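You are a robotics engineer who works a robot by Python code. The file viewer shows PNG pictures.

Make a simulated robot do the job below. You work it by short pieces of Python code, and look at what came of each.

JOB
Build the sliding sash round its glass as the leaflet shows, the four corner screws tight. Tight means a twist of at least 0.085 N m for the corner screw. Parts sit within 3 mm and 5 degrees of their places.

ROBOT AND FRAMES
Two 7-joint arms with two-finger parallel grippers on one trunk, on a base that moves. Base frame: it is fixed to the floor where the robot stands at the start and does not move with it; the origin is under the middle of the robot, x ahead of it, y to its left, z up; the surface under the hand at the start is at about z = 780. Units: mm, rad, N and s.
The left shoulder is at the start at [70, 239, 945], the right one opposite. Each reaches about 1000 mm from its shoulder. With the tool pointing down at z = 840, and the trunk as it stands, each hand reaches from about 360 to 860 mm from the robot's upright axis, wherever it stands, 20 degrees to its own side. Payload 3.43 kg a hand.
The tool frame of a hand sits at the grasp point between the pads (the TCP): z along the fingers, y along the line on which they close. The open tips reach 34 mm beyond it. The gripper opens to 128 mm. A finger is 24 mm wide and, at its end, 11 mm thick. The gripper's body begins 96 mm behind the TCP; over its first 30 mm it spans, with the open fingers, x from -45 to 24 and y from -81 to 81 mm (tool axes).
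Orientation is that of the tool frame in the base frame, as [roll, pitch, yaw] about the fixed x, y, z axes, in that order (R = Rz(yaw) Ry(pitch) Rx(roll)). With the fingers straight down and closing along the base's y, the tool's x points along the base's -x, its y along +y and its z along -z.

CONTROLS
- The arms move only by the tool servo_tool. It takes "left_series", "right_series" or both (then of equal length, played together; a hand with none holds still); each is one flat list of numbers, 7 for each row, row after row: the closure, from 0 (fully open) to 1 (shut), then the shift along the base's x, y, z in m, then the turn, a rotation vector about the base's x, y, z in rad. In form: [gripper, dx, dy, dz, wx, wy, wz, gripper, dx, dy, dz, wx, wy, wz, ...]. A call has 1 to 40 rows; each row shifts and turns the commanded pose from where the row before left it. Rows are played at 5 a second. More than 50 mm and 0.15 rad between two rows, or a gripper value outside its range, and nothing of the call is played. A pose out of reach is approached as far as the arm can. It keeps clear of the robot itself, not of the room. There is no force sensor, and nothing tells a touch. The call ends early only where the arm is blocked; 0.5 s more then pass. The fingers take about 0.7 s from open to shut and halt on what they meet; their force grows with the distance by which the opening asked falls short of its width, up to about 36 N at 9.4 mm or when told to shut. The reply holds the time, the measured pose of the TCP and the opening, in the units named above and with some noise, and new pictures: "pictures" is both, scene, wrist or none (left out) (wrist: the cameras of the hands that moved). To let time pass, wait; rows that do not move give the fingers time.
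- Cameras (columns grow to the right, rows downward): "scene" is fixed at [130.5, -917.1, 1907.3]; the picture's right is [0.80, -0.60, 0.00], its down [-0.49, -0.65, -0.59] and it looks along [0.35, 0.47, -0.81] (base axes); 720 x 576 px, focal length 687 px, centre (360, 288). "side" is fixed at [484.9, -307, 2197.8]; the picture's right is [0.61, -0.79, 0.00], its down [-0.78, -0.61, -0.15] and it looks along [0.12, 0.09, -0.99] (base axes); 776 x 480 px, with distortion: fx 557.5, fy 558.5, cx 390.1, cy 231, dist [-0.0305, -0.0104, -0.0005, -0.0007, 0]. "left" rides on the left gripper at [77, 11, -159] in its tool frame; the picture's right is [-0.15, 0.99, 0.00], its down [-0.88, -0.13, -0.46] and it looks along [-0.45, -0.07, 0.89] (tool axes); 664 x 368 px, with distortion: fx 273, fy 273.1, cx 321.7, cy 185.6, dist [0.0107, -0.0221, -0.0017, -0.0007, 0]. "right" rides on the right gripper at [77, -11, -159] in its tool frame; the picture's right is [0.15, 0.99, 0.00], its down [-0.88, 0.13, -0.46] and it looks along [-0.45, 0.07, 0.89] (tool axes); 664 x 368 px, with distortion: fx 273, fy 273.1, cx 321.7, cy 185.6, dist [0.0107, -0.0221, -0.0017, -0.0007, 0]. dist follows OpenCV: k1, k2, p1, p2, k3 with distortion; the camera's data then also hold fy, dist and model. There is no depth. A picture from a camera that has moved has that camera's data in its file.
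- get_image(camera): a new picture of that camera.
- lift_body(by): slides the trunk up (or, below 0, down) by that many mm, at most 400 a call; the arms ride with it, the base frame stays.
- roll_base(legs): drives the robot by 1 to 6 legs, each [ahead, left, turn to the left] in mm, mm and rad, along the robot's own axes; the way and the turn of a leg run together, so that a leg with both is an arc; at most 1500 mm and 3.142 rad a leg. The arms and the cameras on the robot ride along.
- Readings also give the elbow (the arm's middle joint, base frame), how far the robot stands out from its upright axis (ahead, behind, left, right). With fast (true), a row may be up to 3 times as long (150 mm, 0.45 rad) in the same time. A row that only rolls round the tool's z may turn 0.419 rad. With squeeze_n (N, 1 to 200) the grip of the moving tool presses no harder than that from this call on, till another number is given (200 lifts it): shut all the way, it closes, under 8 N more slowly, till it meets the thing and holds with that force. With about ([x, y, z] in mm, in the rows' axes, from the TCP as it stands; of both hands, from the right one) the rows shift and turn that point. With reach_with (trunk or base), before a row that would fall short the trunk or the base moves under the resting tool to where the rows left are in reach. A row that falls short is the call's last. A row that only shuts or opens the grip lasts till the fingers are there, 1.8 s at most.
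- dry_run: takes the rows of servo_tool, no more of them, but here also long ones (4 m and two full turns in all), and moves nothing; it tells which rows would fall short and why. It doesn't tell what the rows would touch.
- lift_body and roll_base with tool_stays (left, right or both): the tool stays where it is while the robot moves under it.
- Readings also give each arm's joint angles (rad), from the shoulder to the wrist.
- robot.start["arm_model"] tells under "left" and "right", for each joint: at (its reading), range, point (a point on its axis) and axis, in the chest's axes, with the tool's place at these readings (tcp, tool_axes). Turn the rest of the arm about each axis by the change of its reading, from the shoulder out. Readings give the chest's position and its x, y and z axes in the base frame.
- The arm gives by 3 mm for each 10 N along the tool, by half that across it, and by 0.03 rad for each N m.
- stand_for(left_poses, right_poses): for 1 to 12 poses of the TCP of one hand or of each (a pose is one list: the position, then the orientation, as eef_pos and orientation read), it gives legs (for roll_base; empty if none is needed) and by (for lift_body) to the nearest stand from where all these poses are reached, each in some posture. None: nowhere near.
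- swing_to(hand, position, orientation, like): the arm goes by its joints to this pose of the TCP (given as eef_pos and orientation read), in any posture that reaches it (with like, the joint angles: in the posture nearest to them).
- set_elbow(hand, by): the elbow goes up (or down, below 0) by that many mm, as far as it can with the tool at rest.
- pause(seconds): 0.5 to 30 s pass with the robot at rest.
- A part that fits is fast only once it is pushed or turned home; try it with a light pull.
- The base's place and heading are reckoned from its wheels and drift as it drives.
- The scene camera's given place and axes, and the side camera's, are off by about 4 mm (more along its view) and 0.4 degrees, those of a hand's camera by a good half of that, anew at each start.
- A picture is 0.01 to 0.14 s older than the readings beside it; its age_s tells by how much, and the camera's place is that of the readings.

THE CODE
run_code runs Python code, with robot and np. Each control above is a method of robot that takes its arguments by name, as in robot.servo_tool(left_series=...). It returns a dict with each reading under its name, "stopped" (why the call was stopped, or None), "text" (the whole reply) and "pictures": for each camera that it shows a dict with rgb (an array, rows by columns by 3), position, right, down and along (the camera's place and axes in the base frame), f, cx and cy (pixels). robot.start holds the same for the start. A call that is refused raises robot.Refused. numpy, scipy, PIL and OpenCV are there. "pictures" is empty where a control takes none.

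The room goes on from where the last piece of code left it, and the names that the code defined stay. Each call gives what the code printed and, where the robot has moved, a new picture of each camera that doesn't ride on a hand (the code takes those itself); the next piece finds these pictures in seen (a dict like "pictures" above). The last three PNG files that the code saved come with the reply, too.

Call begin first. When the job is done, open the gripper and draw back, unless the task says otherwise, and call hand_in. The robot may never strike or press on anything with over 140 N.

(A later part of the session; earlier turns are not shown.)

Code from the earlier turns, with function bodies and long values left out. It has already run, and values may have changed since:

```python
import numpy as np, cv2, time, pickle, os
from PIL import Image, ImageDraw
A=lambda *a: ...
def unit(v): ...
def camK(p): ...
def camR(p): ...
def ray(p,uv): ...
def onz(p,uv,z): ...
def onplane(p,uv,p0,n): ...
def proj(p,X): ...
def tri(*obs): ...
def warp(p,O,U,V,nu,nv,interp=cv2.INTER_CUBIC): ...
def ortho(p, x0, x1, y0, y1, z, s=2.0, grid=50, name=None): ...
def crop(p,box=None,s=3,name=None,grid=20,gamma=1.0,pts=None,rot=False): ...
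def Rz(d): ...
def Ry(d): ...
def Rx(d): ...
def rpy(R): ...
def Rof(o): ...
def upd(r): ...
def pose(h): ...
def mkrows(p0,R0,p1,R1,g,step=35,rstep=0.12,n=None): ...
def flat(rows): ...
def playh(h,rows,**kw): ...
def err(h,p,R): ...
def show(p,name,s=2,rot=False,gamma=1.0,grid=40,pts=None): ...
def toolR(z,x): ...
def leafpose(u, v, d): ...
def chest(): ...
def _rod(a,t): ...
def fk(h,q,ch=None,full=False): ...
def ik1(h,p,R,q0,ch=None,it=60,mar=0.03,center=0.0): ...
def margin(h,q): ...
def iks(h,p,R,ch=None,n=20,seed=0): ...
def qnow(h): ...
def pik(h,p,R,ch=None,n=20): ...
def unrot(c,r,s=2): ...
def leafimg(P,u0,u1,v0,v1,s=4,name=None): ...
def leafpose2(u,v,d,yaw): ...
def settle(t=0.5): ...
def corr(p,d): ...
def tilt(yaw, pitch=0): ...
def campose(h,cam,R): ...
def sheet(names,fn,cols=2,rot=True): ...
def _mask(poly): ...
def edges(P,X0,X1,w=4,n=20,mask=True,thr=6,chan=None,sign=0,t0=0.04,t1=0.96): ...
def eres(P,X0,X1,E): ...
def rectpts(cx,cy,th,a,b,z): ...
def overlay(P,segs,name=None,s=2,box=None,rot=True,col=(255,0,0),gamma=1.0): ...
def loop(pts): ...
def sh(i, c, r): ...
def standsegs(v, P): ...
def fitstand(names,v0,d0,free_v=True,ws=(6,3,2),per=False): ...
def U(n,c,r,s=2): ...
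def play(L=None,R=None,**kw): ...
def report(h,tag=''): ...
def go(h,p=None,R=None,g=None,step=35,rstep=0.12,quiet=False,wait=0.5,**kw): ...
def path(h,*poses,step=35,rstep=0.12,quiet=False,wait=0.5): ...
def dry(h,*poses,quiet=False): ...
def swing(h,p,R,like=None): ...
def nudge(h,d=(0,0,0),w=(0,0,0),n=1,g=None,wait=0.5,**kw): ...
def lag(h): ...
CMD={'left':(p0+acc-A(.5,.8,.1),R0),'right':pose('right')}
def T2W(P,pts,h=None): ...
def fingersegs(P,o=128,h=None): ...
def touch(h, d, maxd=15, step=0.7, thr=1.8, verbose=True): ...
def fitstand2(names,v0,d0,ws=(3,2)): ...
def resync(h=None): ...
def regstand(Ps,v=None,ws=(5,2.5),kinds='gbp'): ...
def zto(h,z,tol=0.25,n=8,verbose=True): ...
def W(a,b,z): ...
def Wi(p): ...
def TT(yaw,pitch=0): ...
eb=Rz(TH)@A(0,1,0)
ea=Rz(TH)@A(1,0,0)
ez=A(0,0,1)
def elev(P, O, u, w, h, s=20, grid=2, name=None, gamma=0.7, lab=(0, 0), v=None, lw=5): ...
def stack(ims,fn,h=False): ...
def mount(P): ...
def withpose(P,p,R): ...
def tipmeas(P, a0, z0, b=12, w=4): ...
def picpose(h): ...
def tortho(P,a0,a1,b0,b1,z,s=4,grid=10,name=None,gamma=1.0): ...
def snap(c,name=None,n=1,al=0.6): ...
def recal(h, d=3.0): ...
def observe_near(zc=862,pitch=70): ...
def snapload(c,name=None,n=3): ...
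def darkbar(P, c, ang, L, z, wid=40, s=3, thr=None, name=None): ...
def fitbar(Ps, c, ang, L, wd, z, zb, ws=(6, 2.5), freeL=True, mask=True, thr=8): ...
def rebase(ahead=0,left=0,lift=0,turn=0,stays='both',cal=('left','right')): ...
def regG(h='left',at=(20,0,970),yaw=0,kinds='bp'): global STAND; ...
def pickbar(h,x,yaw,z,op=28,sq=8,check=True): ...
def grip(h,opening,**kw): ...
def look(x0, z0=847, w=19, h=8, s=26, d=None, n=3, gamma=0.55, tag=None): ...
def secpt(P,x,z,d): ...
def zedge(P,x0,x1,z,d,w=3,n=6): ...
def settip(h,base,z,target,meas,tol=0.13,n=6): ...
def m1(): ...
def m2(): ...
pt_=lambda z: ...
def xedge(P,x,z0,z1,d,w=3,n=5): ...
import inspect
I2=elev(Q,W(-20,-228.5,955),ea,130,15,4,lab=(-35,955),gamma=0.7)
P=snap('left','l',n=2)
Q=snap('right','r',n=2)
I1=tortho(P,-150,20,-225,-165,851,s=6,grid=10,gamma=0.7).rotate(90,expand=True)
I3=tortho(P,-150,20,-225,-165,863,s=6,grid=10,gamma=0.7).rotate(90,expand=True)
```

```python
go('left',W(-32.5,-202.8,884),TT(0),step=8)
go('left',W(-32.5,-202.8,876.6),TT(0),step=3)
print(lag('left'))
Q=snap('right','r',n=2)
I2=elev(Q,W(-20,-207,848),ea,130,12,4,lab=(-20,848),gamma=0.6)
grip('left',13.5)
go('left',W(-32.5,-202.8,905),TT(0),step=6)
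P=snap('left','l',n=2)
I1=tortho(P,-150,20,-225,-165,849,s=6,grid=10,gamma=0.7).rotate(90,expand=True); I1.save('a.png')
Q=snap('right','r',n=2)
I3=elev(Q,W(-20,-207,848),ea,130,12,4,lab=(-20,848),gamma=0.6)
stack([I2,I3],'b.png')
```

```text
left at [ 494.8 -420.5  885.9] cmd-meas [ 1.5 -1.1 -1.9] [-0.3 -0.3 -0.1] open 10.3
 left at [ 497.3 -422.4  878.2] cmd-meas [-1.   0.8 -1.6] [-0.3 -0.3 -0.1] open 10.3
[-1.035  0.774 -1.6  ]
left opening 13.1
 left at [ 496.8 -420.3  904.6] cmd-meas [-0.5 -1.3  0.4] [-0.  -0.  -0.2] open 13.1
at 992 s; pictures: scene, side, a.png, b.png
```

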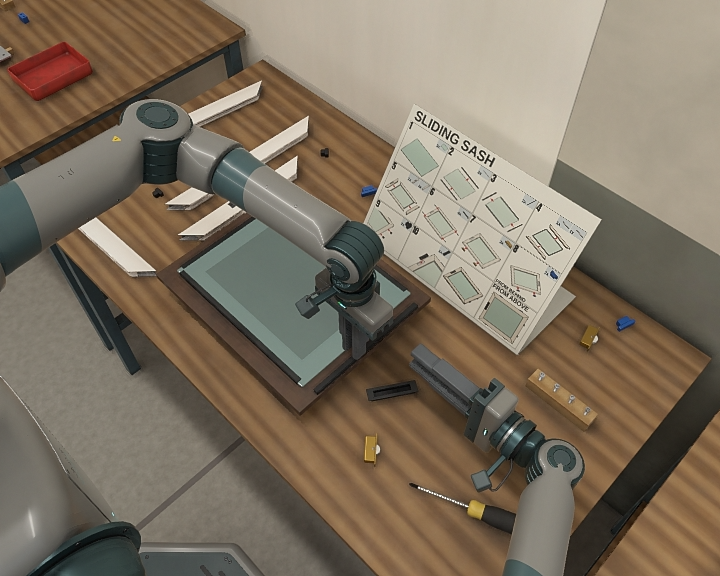

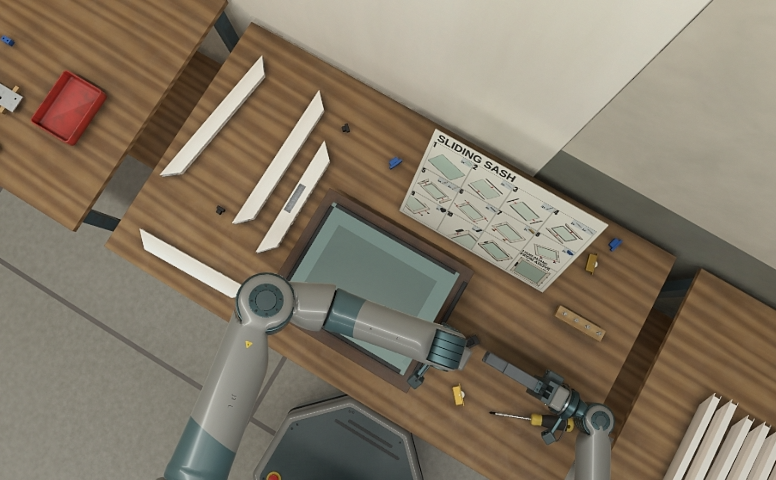

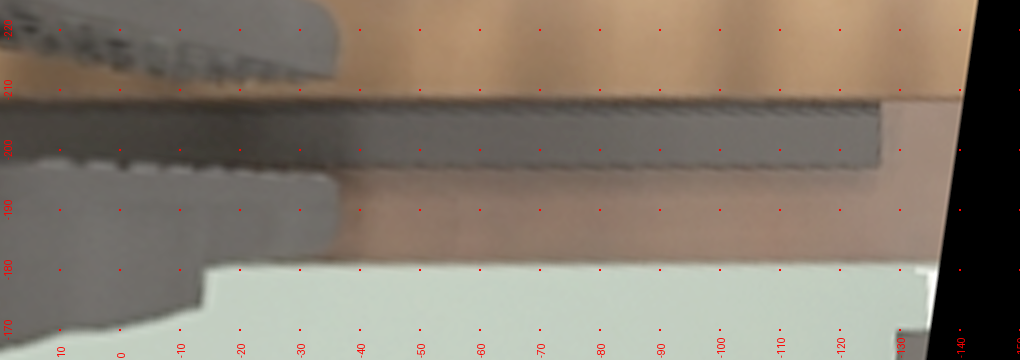

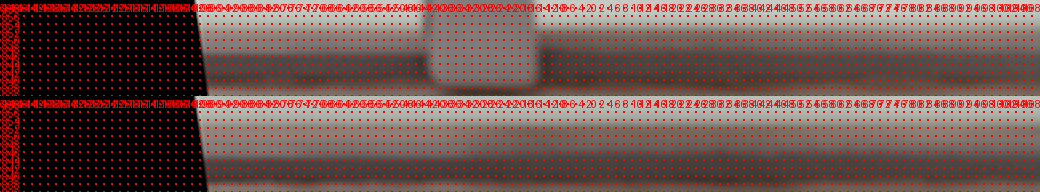

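```python
go('left',W(-30,-180,1000),TT(0),quiet=True)
grip('left',128,squeeze_n=200)
# right hand out of the way and upright
path('right',(W(0,-380,1000),None),(W(30,-400,1010),TT(0)),rstep=0.1)
p,R=campose('left',W(-203,-187,866),TT(0,70)); print(Wi(p))
print(dry('left',(p+ez*110-ea*20,R),(p+ez*30,R),(p,R)))
path('left',(p+ez*110-ea*20,R),(p+ez*30,R),(p,R),step=25)
OBS=dict(h='left',n=-eb,t=-ea,d=126)
P=snap('left','l',n=2); show(P,'l.png',rot=True)
Image.fromarray(np.array(look(195,847,w=22,h=9,s=24))).save('a.png')
```

```text
left opening 128.1
 right at [ 584.8 -608.6 1011.1] cmd-meas [-0.2 -0.1 -1.1] [-0.  -0.2  0.2] open 24.5
[ -27.253 -198.     883.975]
6 rows: every row is in reach
True
 left at [ 501.9 -415.3  885.4] cmd-meas [-1.1 -0.9 -1.4] [ 0.  -0.  -0.1] open 128.1
at 1005 s; pictures: scene, side, l.png, a.png
```

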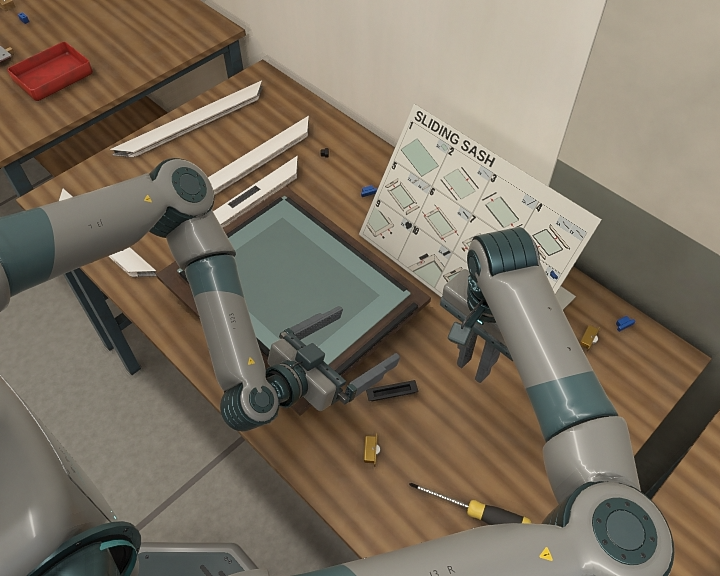

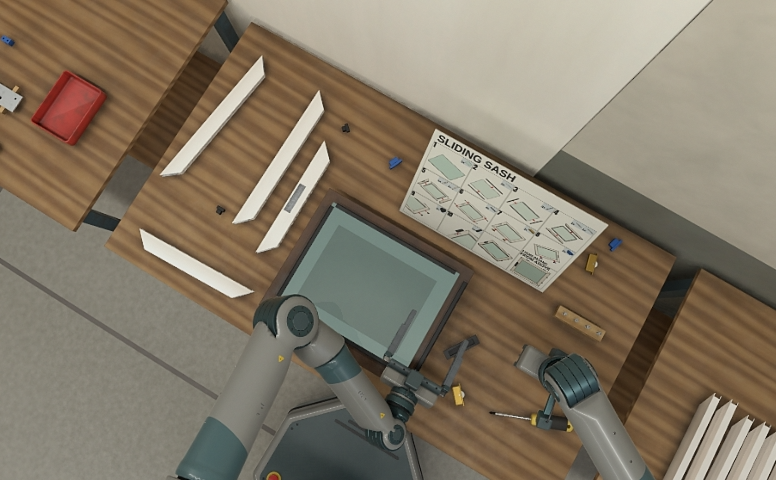

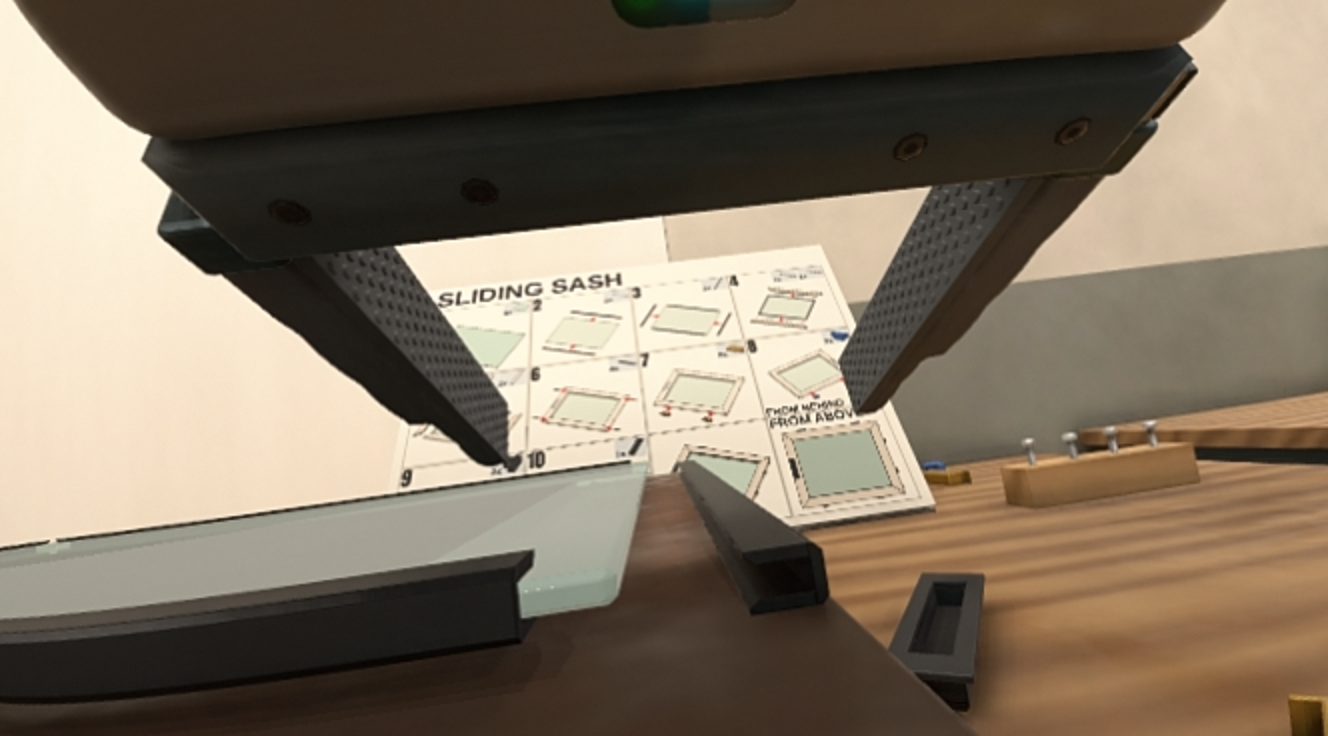

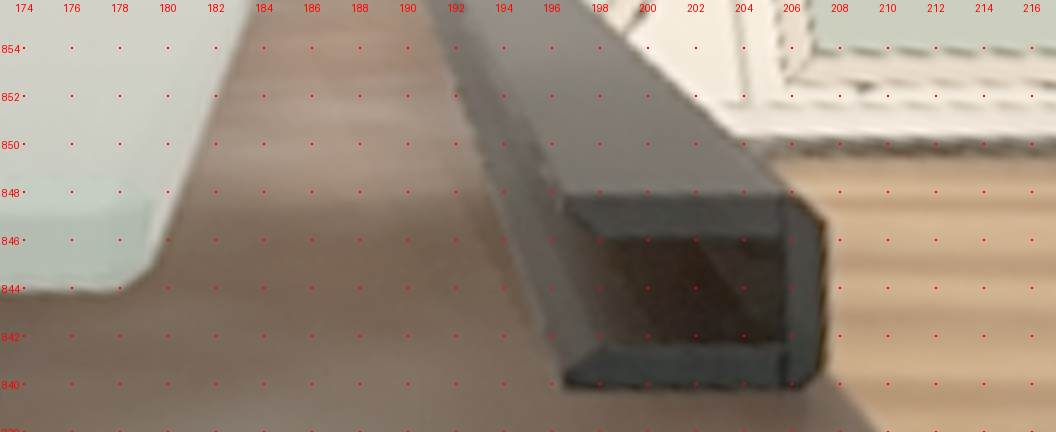

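```python
go('left',A(p[0],p[1],878),step=6)
touch('left',-ez,maxd=10,step=0.8,thr=2.2)
print(Wi(CMD['left'][0]))
grip('right',15.5,squeeze_n=200)
path('right',(W(2,-300,1010),TT(0)),(W(2,-204.5,960),TT(0)),(W(2,-204.5,888),TT(0)),step=20)
I1=look(200,852,w=24,h=12,s=20,d=10)
I2=look(200,846,w=24,h=8,s=20)
stack([I1,I2],'a.png')
Q=snap('right','r',n=2)
tortho(Q,-130,30,-225,-165,849,s=6,grid=10,gamma=0.7).rotate(90,expand=True).save('b.png')
```

```text
left at [ 502.7 -415.6  880.7] cmd-meas [-1.9 -0.6 -2.7] [ 0.  -0.  -0.1] open 128.1
[(-878.7, 1.5), (-877.7, 1.3), (-877.0, 1.4), (-876.9, 2.1), (-876.8, 2.8), (-875.7, 2.5), (-873.2, 0.8), (-873.4, 1.8), (-873.3, 2.5), (-873.0, 3.0), (-872.8, 3.6), (-872.7, 4.3)]
[ -27.253 -198.     868.4  ]
right opening 15.3
 right at [ 525.9 -416.7  892.1] cmd-meas [ 4.8 -2.  -4.1] [0.2 0.4 0.2] open 15.3
at 1023 s; pictures: scene, side, a.png, b.png
```

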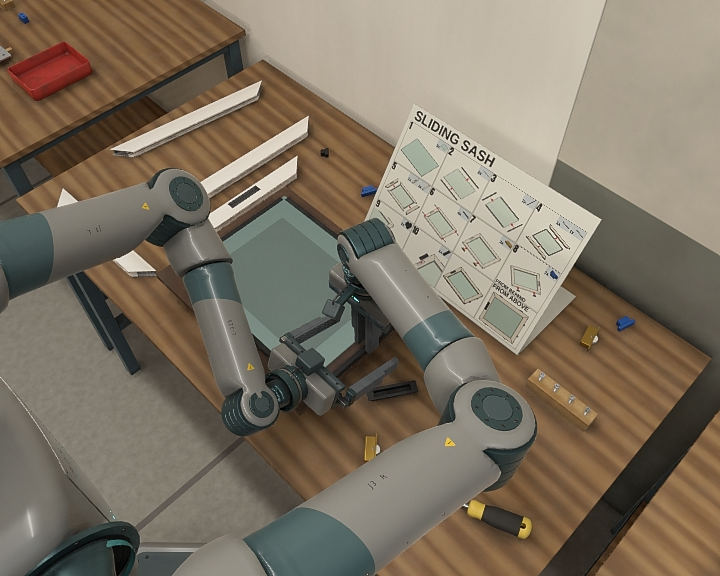

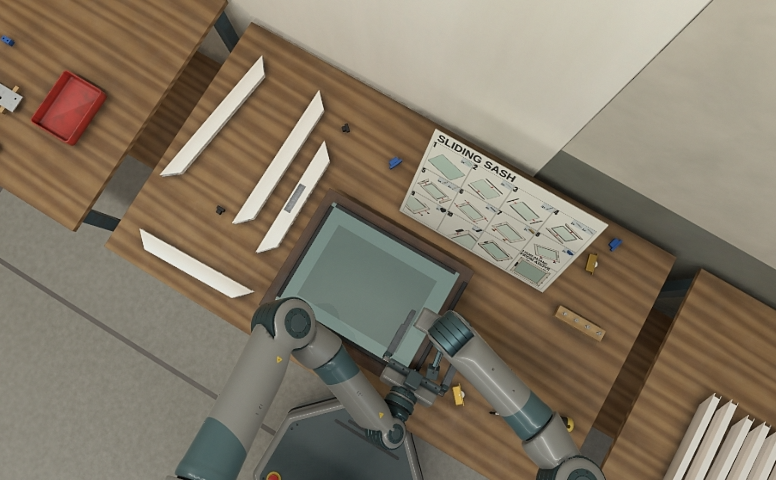

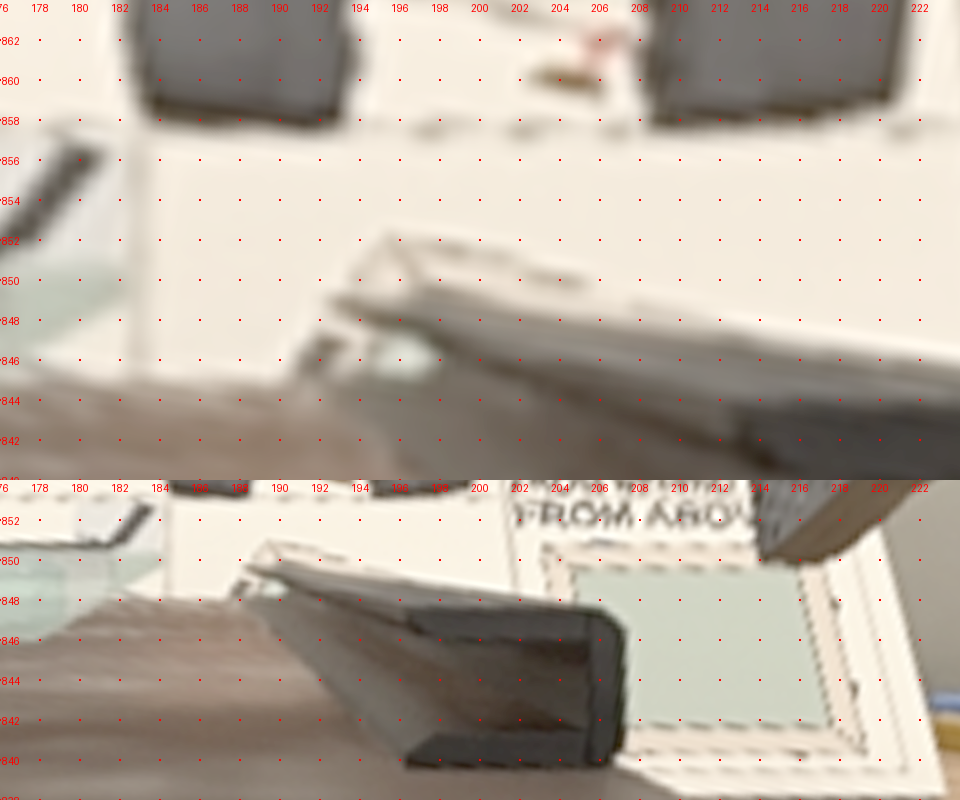

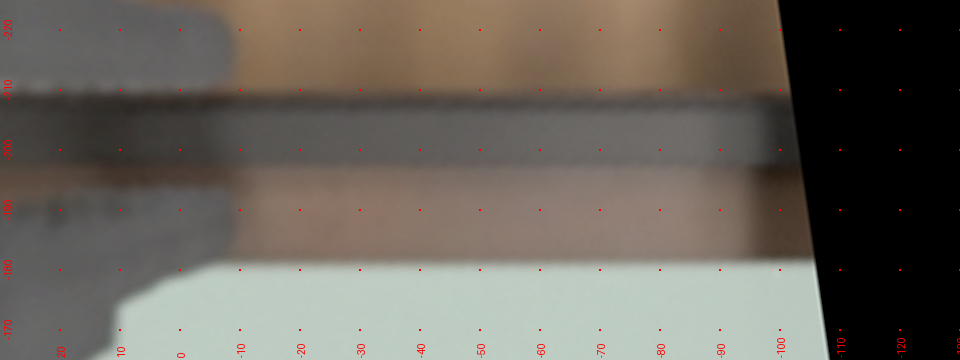

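```python
r=robot.pause(seconds=1.0); upd(r); print(lag('right'),lag('left'))
print(r['text'][:1500])
for d in [(0,0,8),(0,0,-8)]:
    nudge('right',d); print(lag('right'))
I1=look(200,852,w=24,h=12,s=20,d=10); Image.fromarray(np.array(I1)).save('a.png')
```

```text
[ 4.682 -1.988 -4.1  ] [-0.278 -1.666 -4.2  ]
t: 1023.9
left_eef_pos: [501.1, -414.5, 872.6]
left_orientation: [3.096, 1.23, -3.049]
left_opening: 128.1
left_joint angles: [1.182, 0.225, -2.155, 1.946, -0.164, -1.796, 2.101]
left_elbow: [335.8, -152.1, 1107.6]
right_eef_pos: [526.0, -416.7, 892.1]
right_orientation: [-3.138, 0.006, -3.01]
right_opening: 15.3
right_joint angles: [1.295, 0.194, -1.578, 1.466, 1.299, -1.484, 1.281]
right_elbow: [437.1, -738.6, 1167.9]
trunk travel left (down, up): [-766.0, 174.0]
robot x, y, heading: [-74.4, -515.1, 0.125]
stands out: [658.0, 299.0, 383.0, 355.0]
chest position: [-70.7, -514.7, 1284.9]
chest axes: [[0.992, 0.1261, -0.0037], [-0.1261, 0.992, 0.0], [0.0037, 0.0005, 1.0]]
[ 2.682  0.012 -2.7  ]
[ 2.682  0.012 -2.8  ]
at 1027 s; pictures: scene, side, a.png
```

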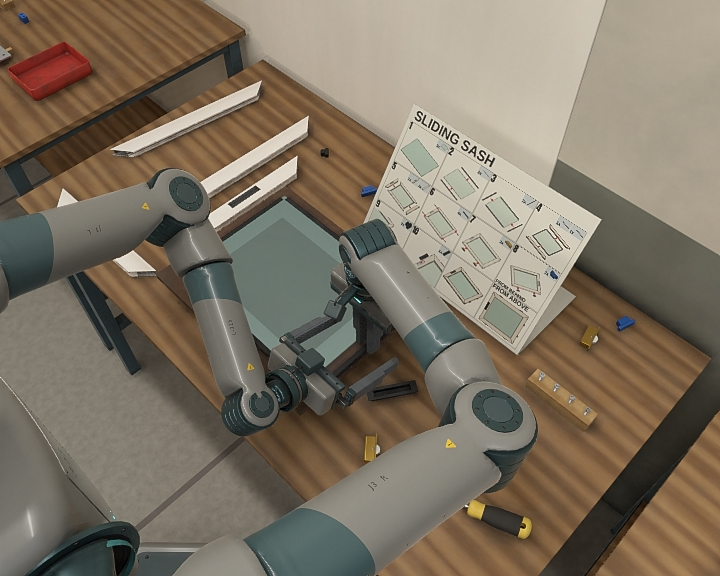

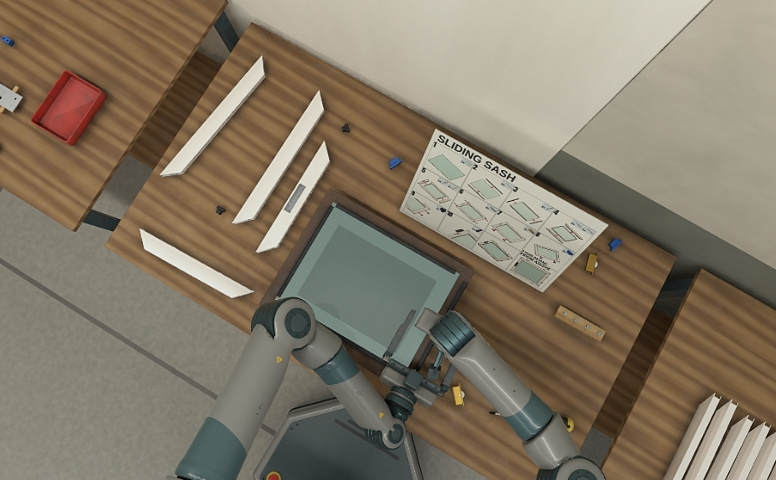

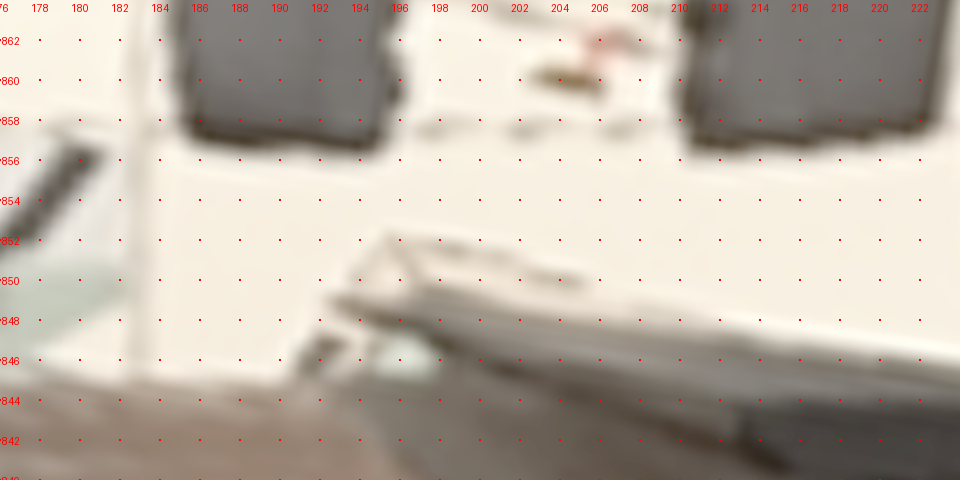

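```python
nudge('right',eb*1.1-ez*5.2); print(lag('right'),Wi(CMD['right'][0]))
I1=look(200,849,w=20,h=8,s=26,d=10)
I2=look(200,846,w=20,h=7,s=26)
stack([I1,I2],'a.png')
Q=snap('right','r',n=2)
tortho(Q,-100,30,-225,-170,849,s=8,grid=10,gamma=0.7).rotate(90,expand=True).save('b.png')
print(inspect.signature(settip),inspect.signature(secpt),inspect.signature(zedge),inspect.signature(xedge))
```

```text
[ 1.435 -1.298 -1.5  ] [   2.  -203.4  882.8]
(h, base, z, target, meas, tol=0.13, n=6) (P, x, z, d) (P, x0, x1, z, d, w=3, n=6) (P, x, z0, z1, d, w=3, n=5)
at 1028 s; pictures: scene, side, a.png, b.png
```

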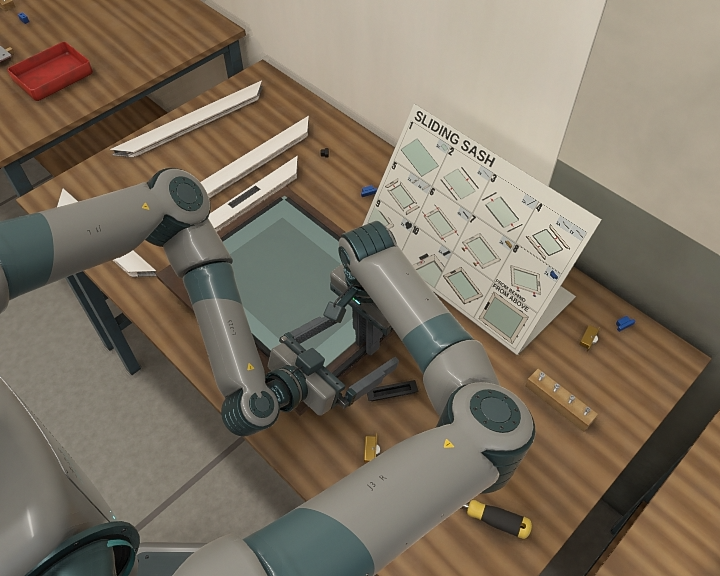

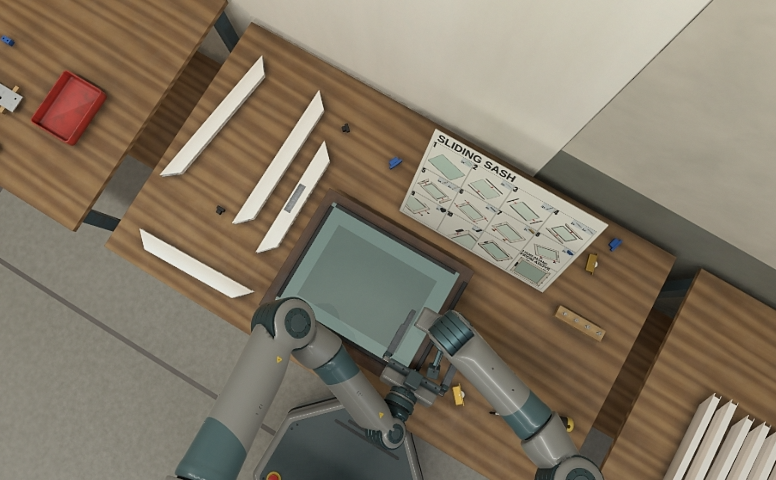

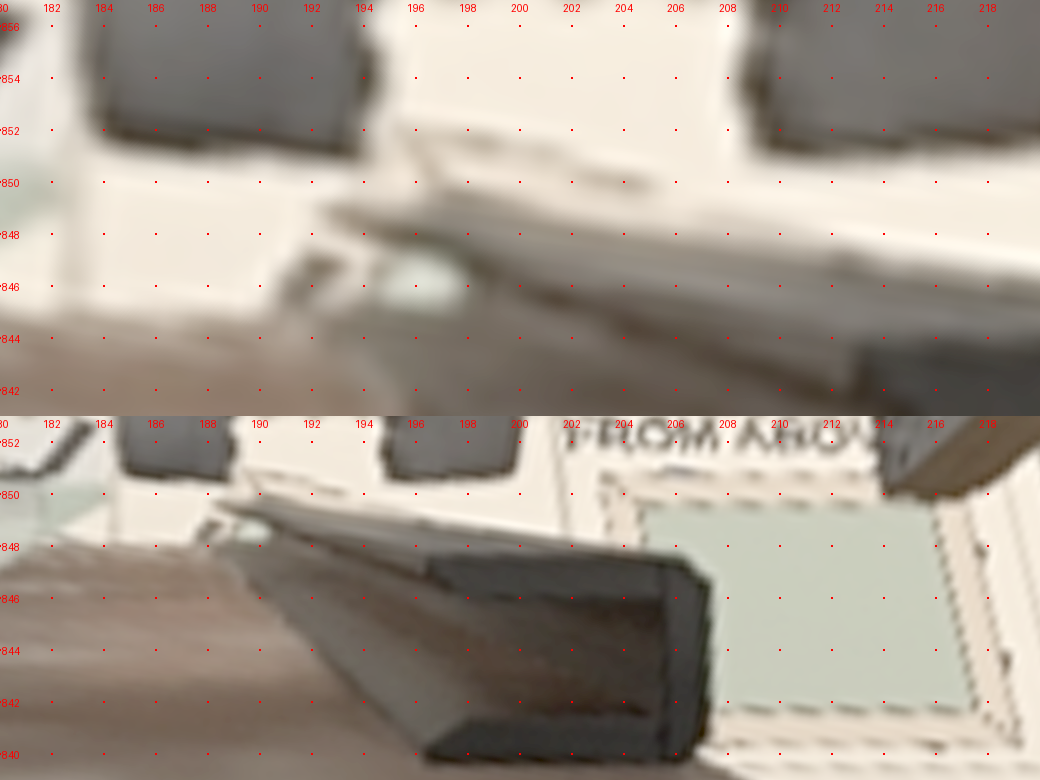

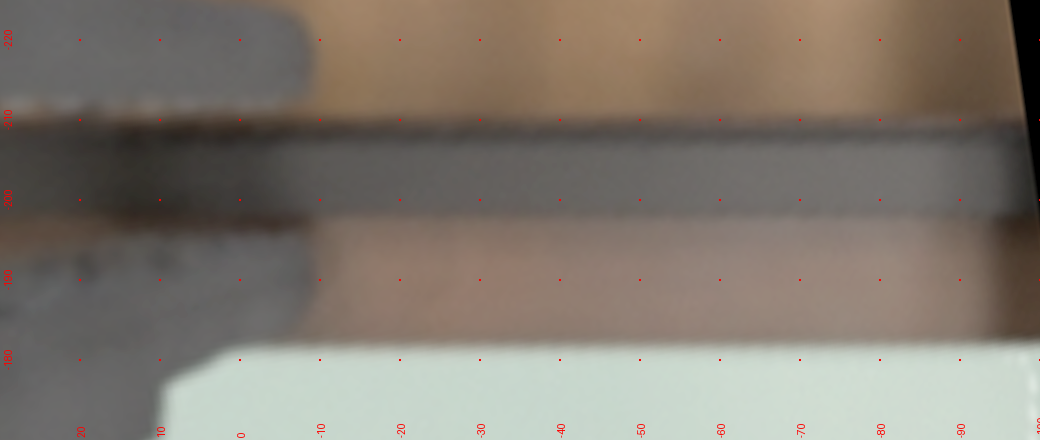

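```python
nudge('right',-ez*3.85); print(lag('right'),Wi(CMD['right'][0]))
I1=look(200,849,w=20,h=8,s=26,d=10)
I2=look(200,846,w=20,h=7,s=26)
stack([I1,I2],'a.png')
```

```text
[ 1.735 -0.998 -1.15 ] [   2.   -203.4   878.95]
at 1029 s; pictures: scene, side, a.png
```

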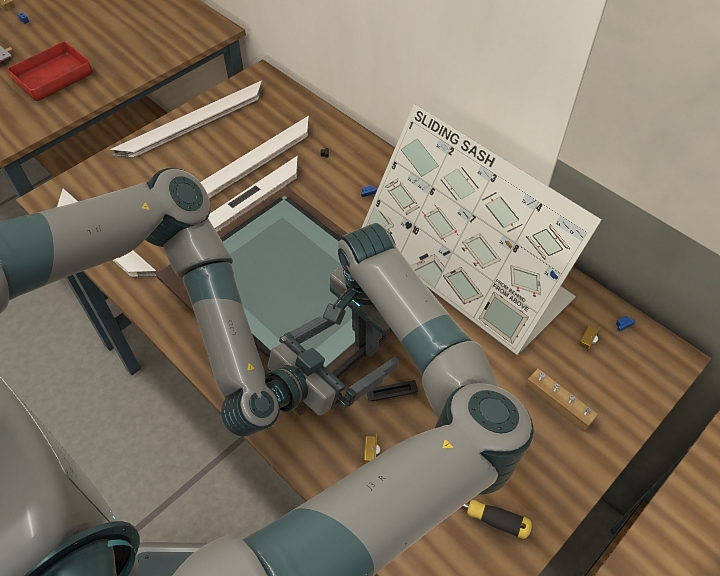

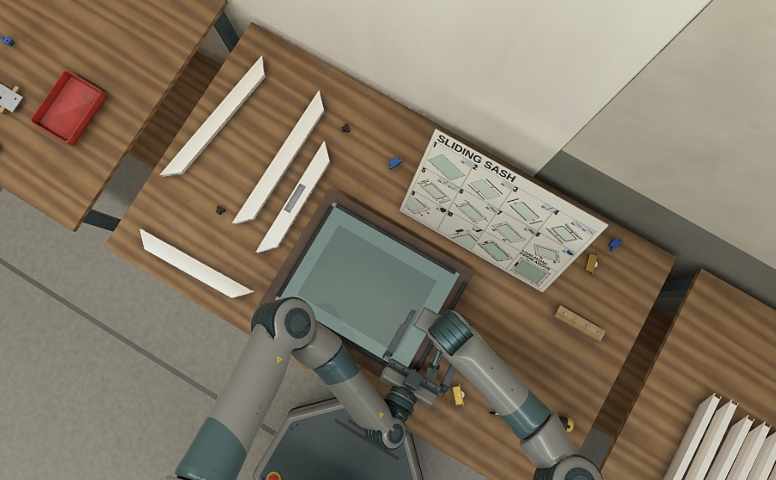

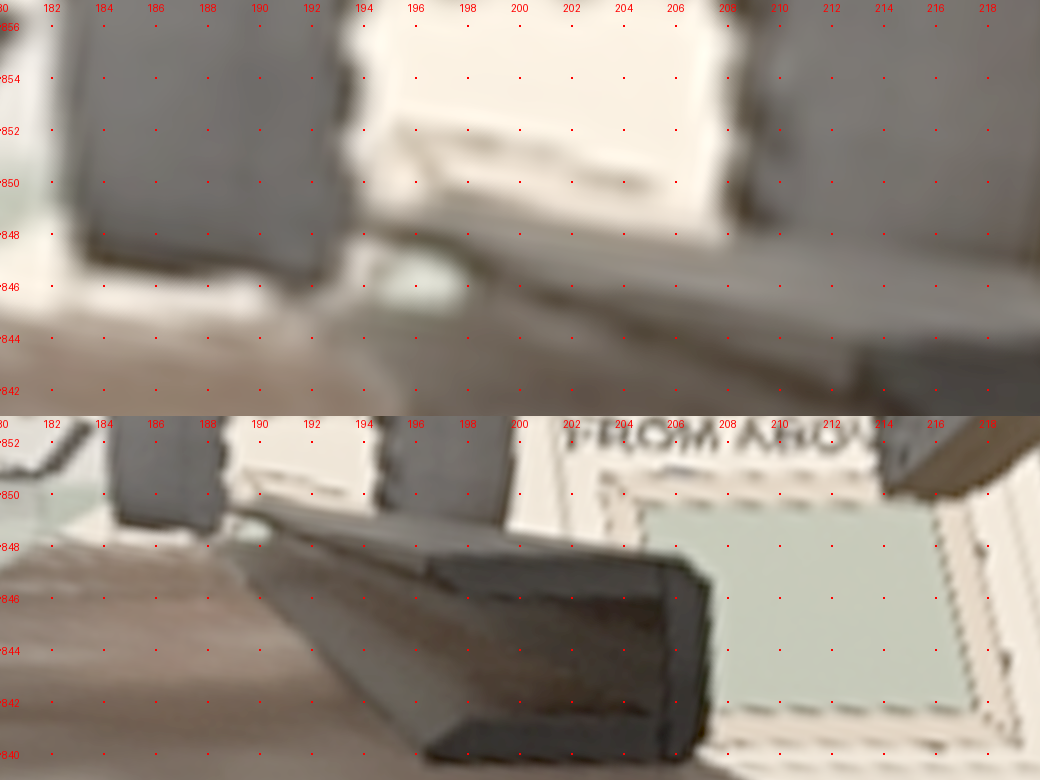

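```python
def tipz(x0=185,x1=189,z=848,d=10):
    P=snap('left',None,3,al=0); return zedge(P,x0,x1,z,d,w=3)
print(tipz(z=846.5))
nudge('right',ez*4-eb*0.6); print(tipz(z=850.5))
nudge('right',-ez*3.0); print(tipz(z=847.4),Wi(CMD['right'][0]))
I1=look(200,849,w=20,h=8,s=26,d=10)
I2=look(200,846,w=20,h=7,s=26)
stack([I1,I2],'a.png')
```

```text
846.1635270178413
849.7448815635391
847.06948226802 [   2.   -204.    879.95]
at 1031 s; pictures: scene, side, a.png
```

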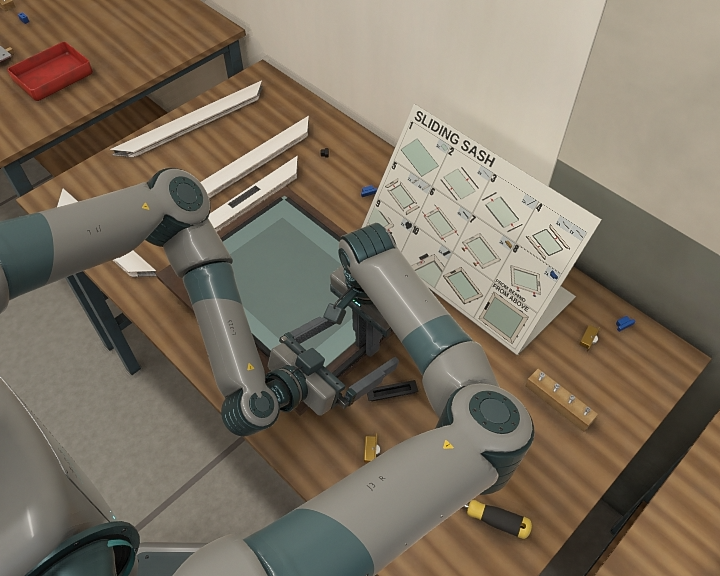

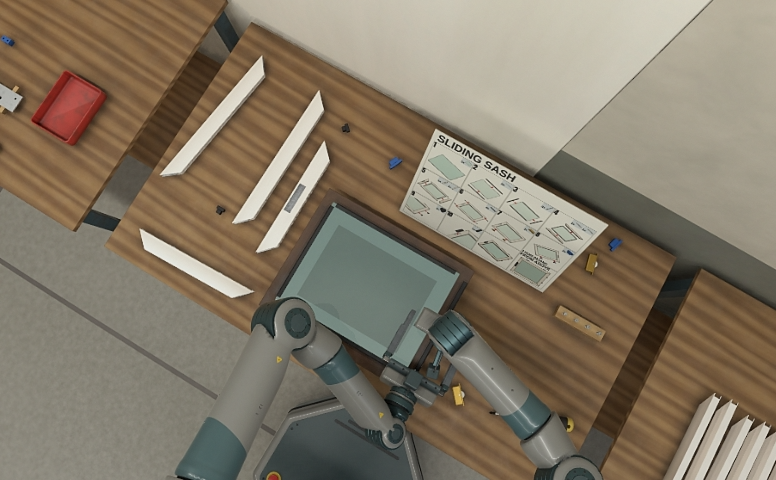

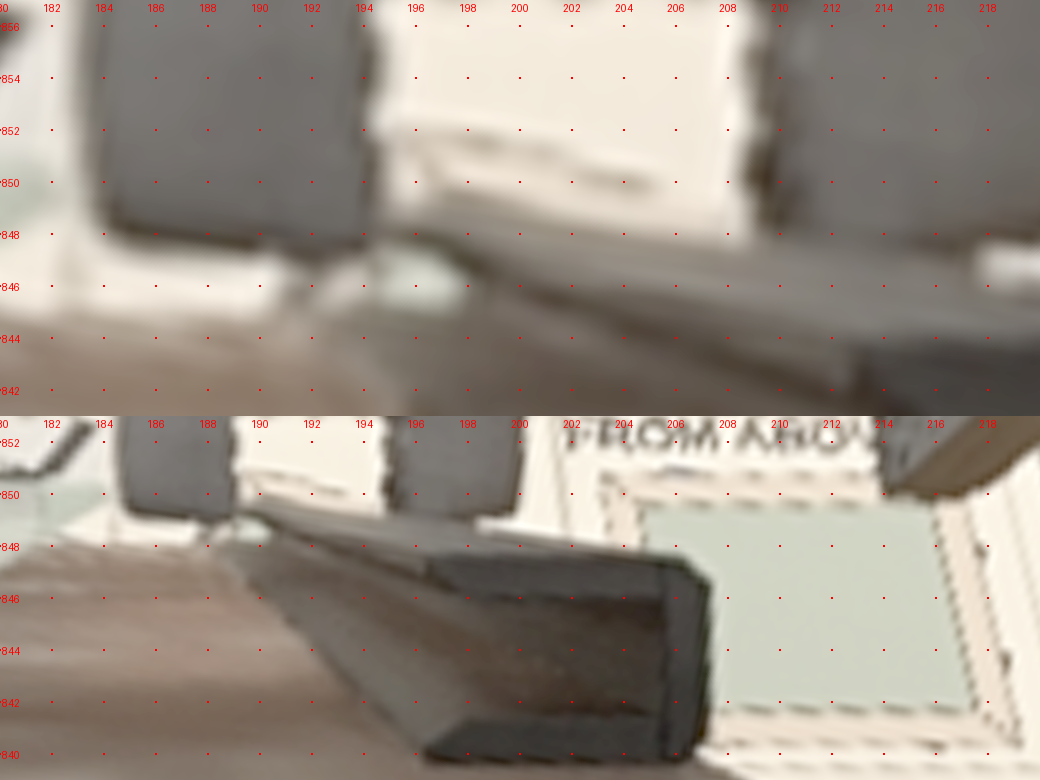

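```python
grip('right',0,squeeze_n=6)
nudge('right',ez*4.7,n=2); print(tipz(187,190,z=851.8),Wi(CMD['right'][0]))
I1=look(193,849,w=20,h=7,s=26,d=10)
I2=look(193,848,w=20,h=7,s=26)
stack([I1,I2],'a.png')
Q=snap('right','r',n=2)
tortho(Q,-100,30,-225,-170,852,s=8,grid=10,gamma=0.7).rotate(90,expand=True).save('b.png')
```

```text
right opening 3.7
nan [   2.   -204.    884.65]
at 1035 s; pictures: scene, side, a.png, b.png
```

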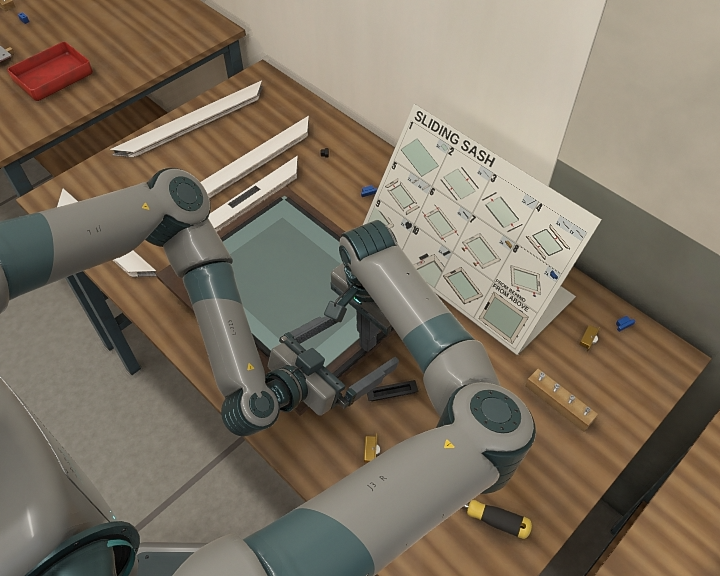

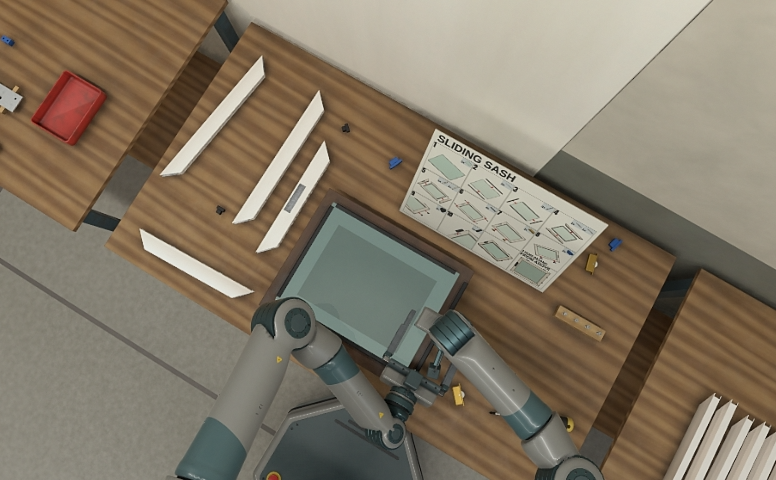

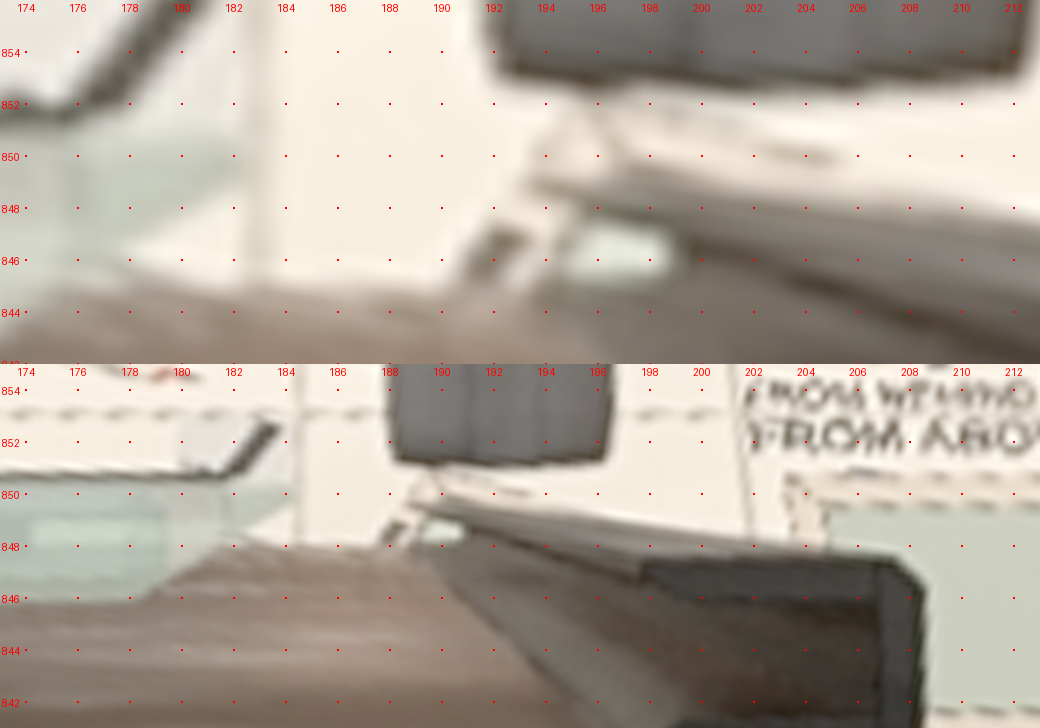

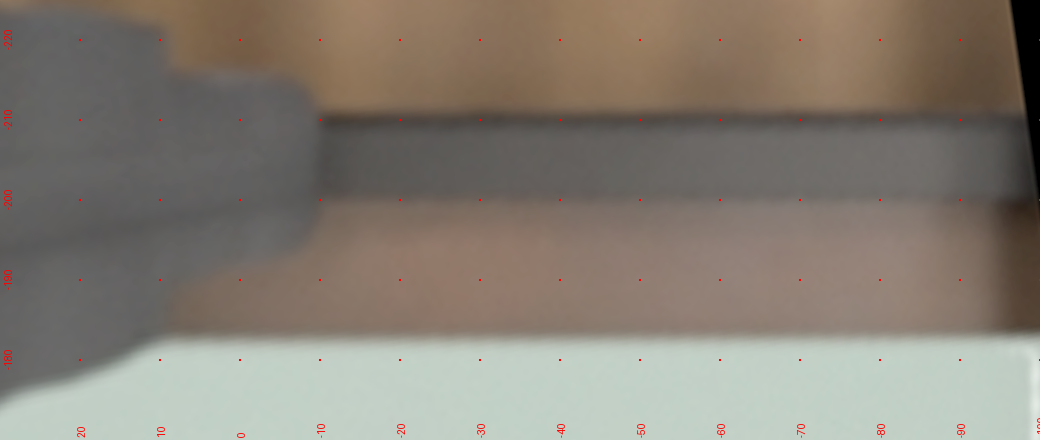

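```python
grip('right',15.5,squeeze_n=200)
nudge('right',-eb*1.0-ez*2.0); print(tipz(186,190,z=850.5))
I0=look(200,849,w=20,h=6,s=26,d=10)
nudge('right',-ez*3.6); print(tipz(186,190,z=847),Wi(CMD['right'][0]))
I1=look(200,849,w=20,h=6,s=26,d=10)
I2=look(200,846,w=20,h=7,s=26)
stack([I0,I1,I2],'a.png')
```

```text
right opening 14.9
850.6651837482818
846.8728420831703 [   2.   -205.    879.05]
at 1039 s; pictures: scene, side, a.png
```

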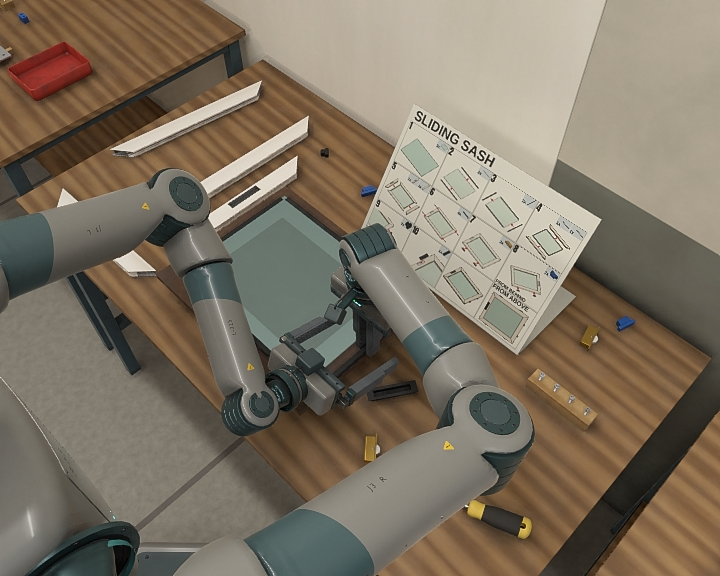

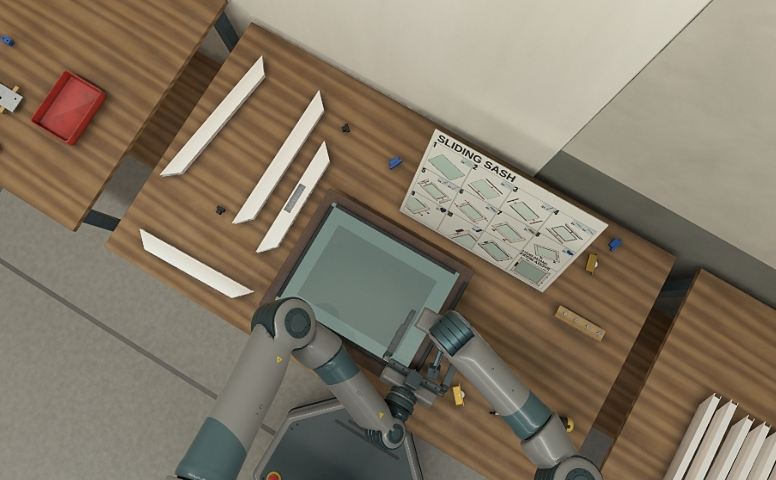

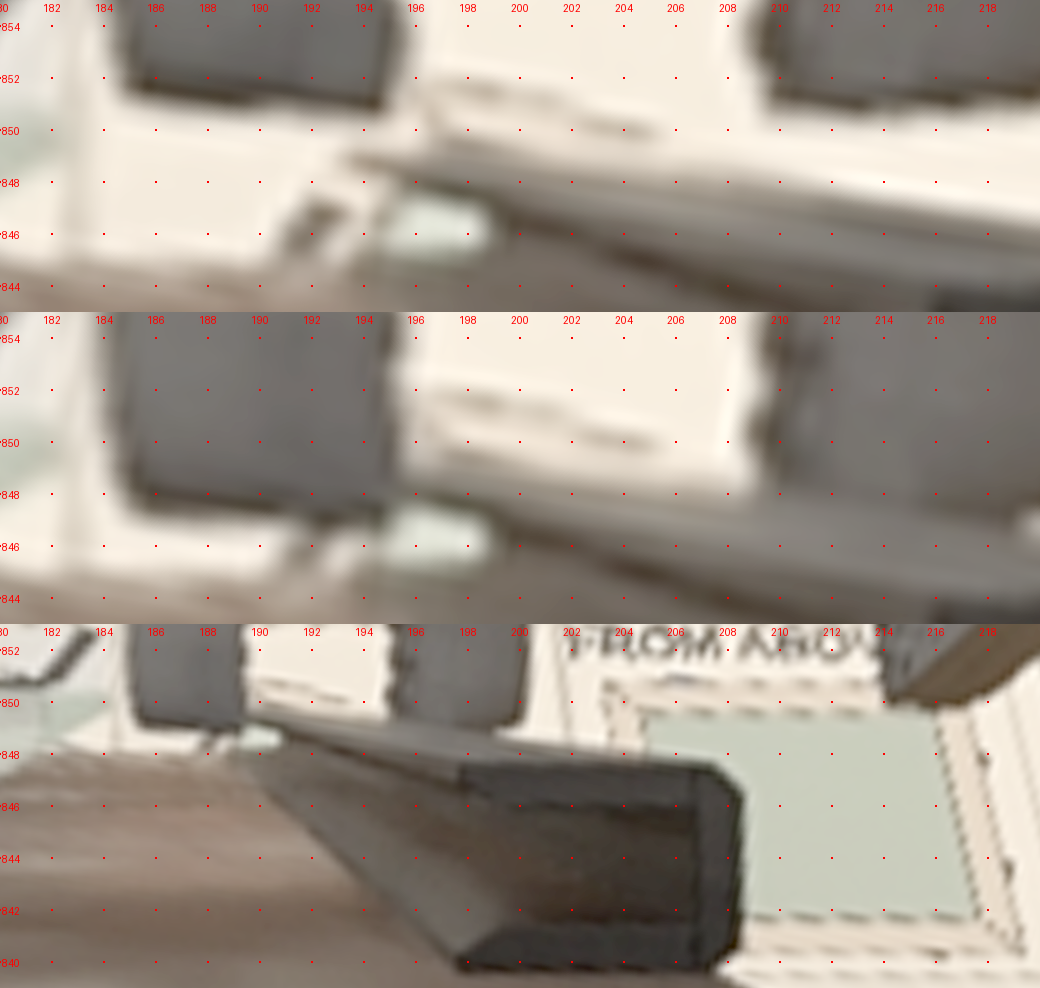

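```python
z=846.87
db=-0.7
for i in range(4):
    dz=float(np.clip(846.3-z,-0.8,0.8))
    nudge('right',ez*3+eb*db); db=0
    nudge('right',-ez*3+ez*dz)
    z=tipz(186.5,190,z=846.5); print(z,Wi(CMD['right'][0]),lag('right'))
    if abs(z-846.3)<0.17 or not np.isfinite(z): break
I1=look(200,849,w=20,h=6,s=26,d=10)
I2=look(200,846,w=20,h=7,s=26)
stack([I1,I2],'a.png')
```

```text
845.824025297766 [   2.   -205.7   878.48] [ 1.743 -0.877 -1.32 ]
846.0106795841498 [   2.    -205.7    878.956] [ 2.943 -0.677 -0.844]
846.4833370954186 [   2.    -205.7    879.245] [ 4.243 -0.777 -0.055]
847.14549805659 [   2.    -205.7    879.062] [ 3.243 -0.477 -0.138]
at 1048 s; pictures: scene, side, a.png
```

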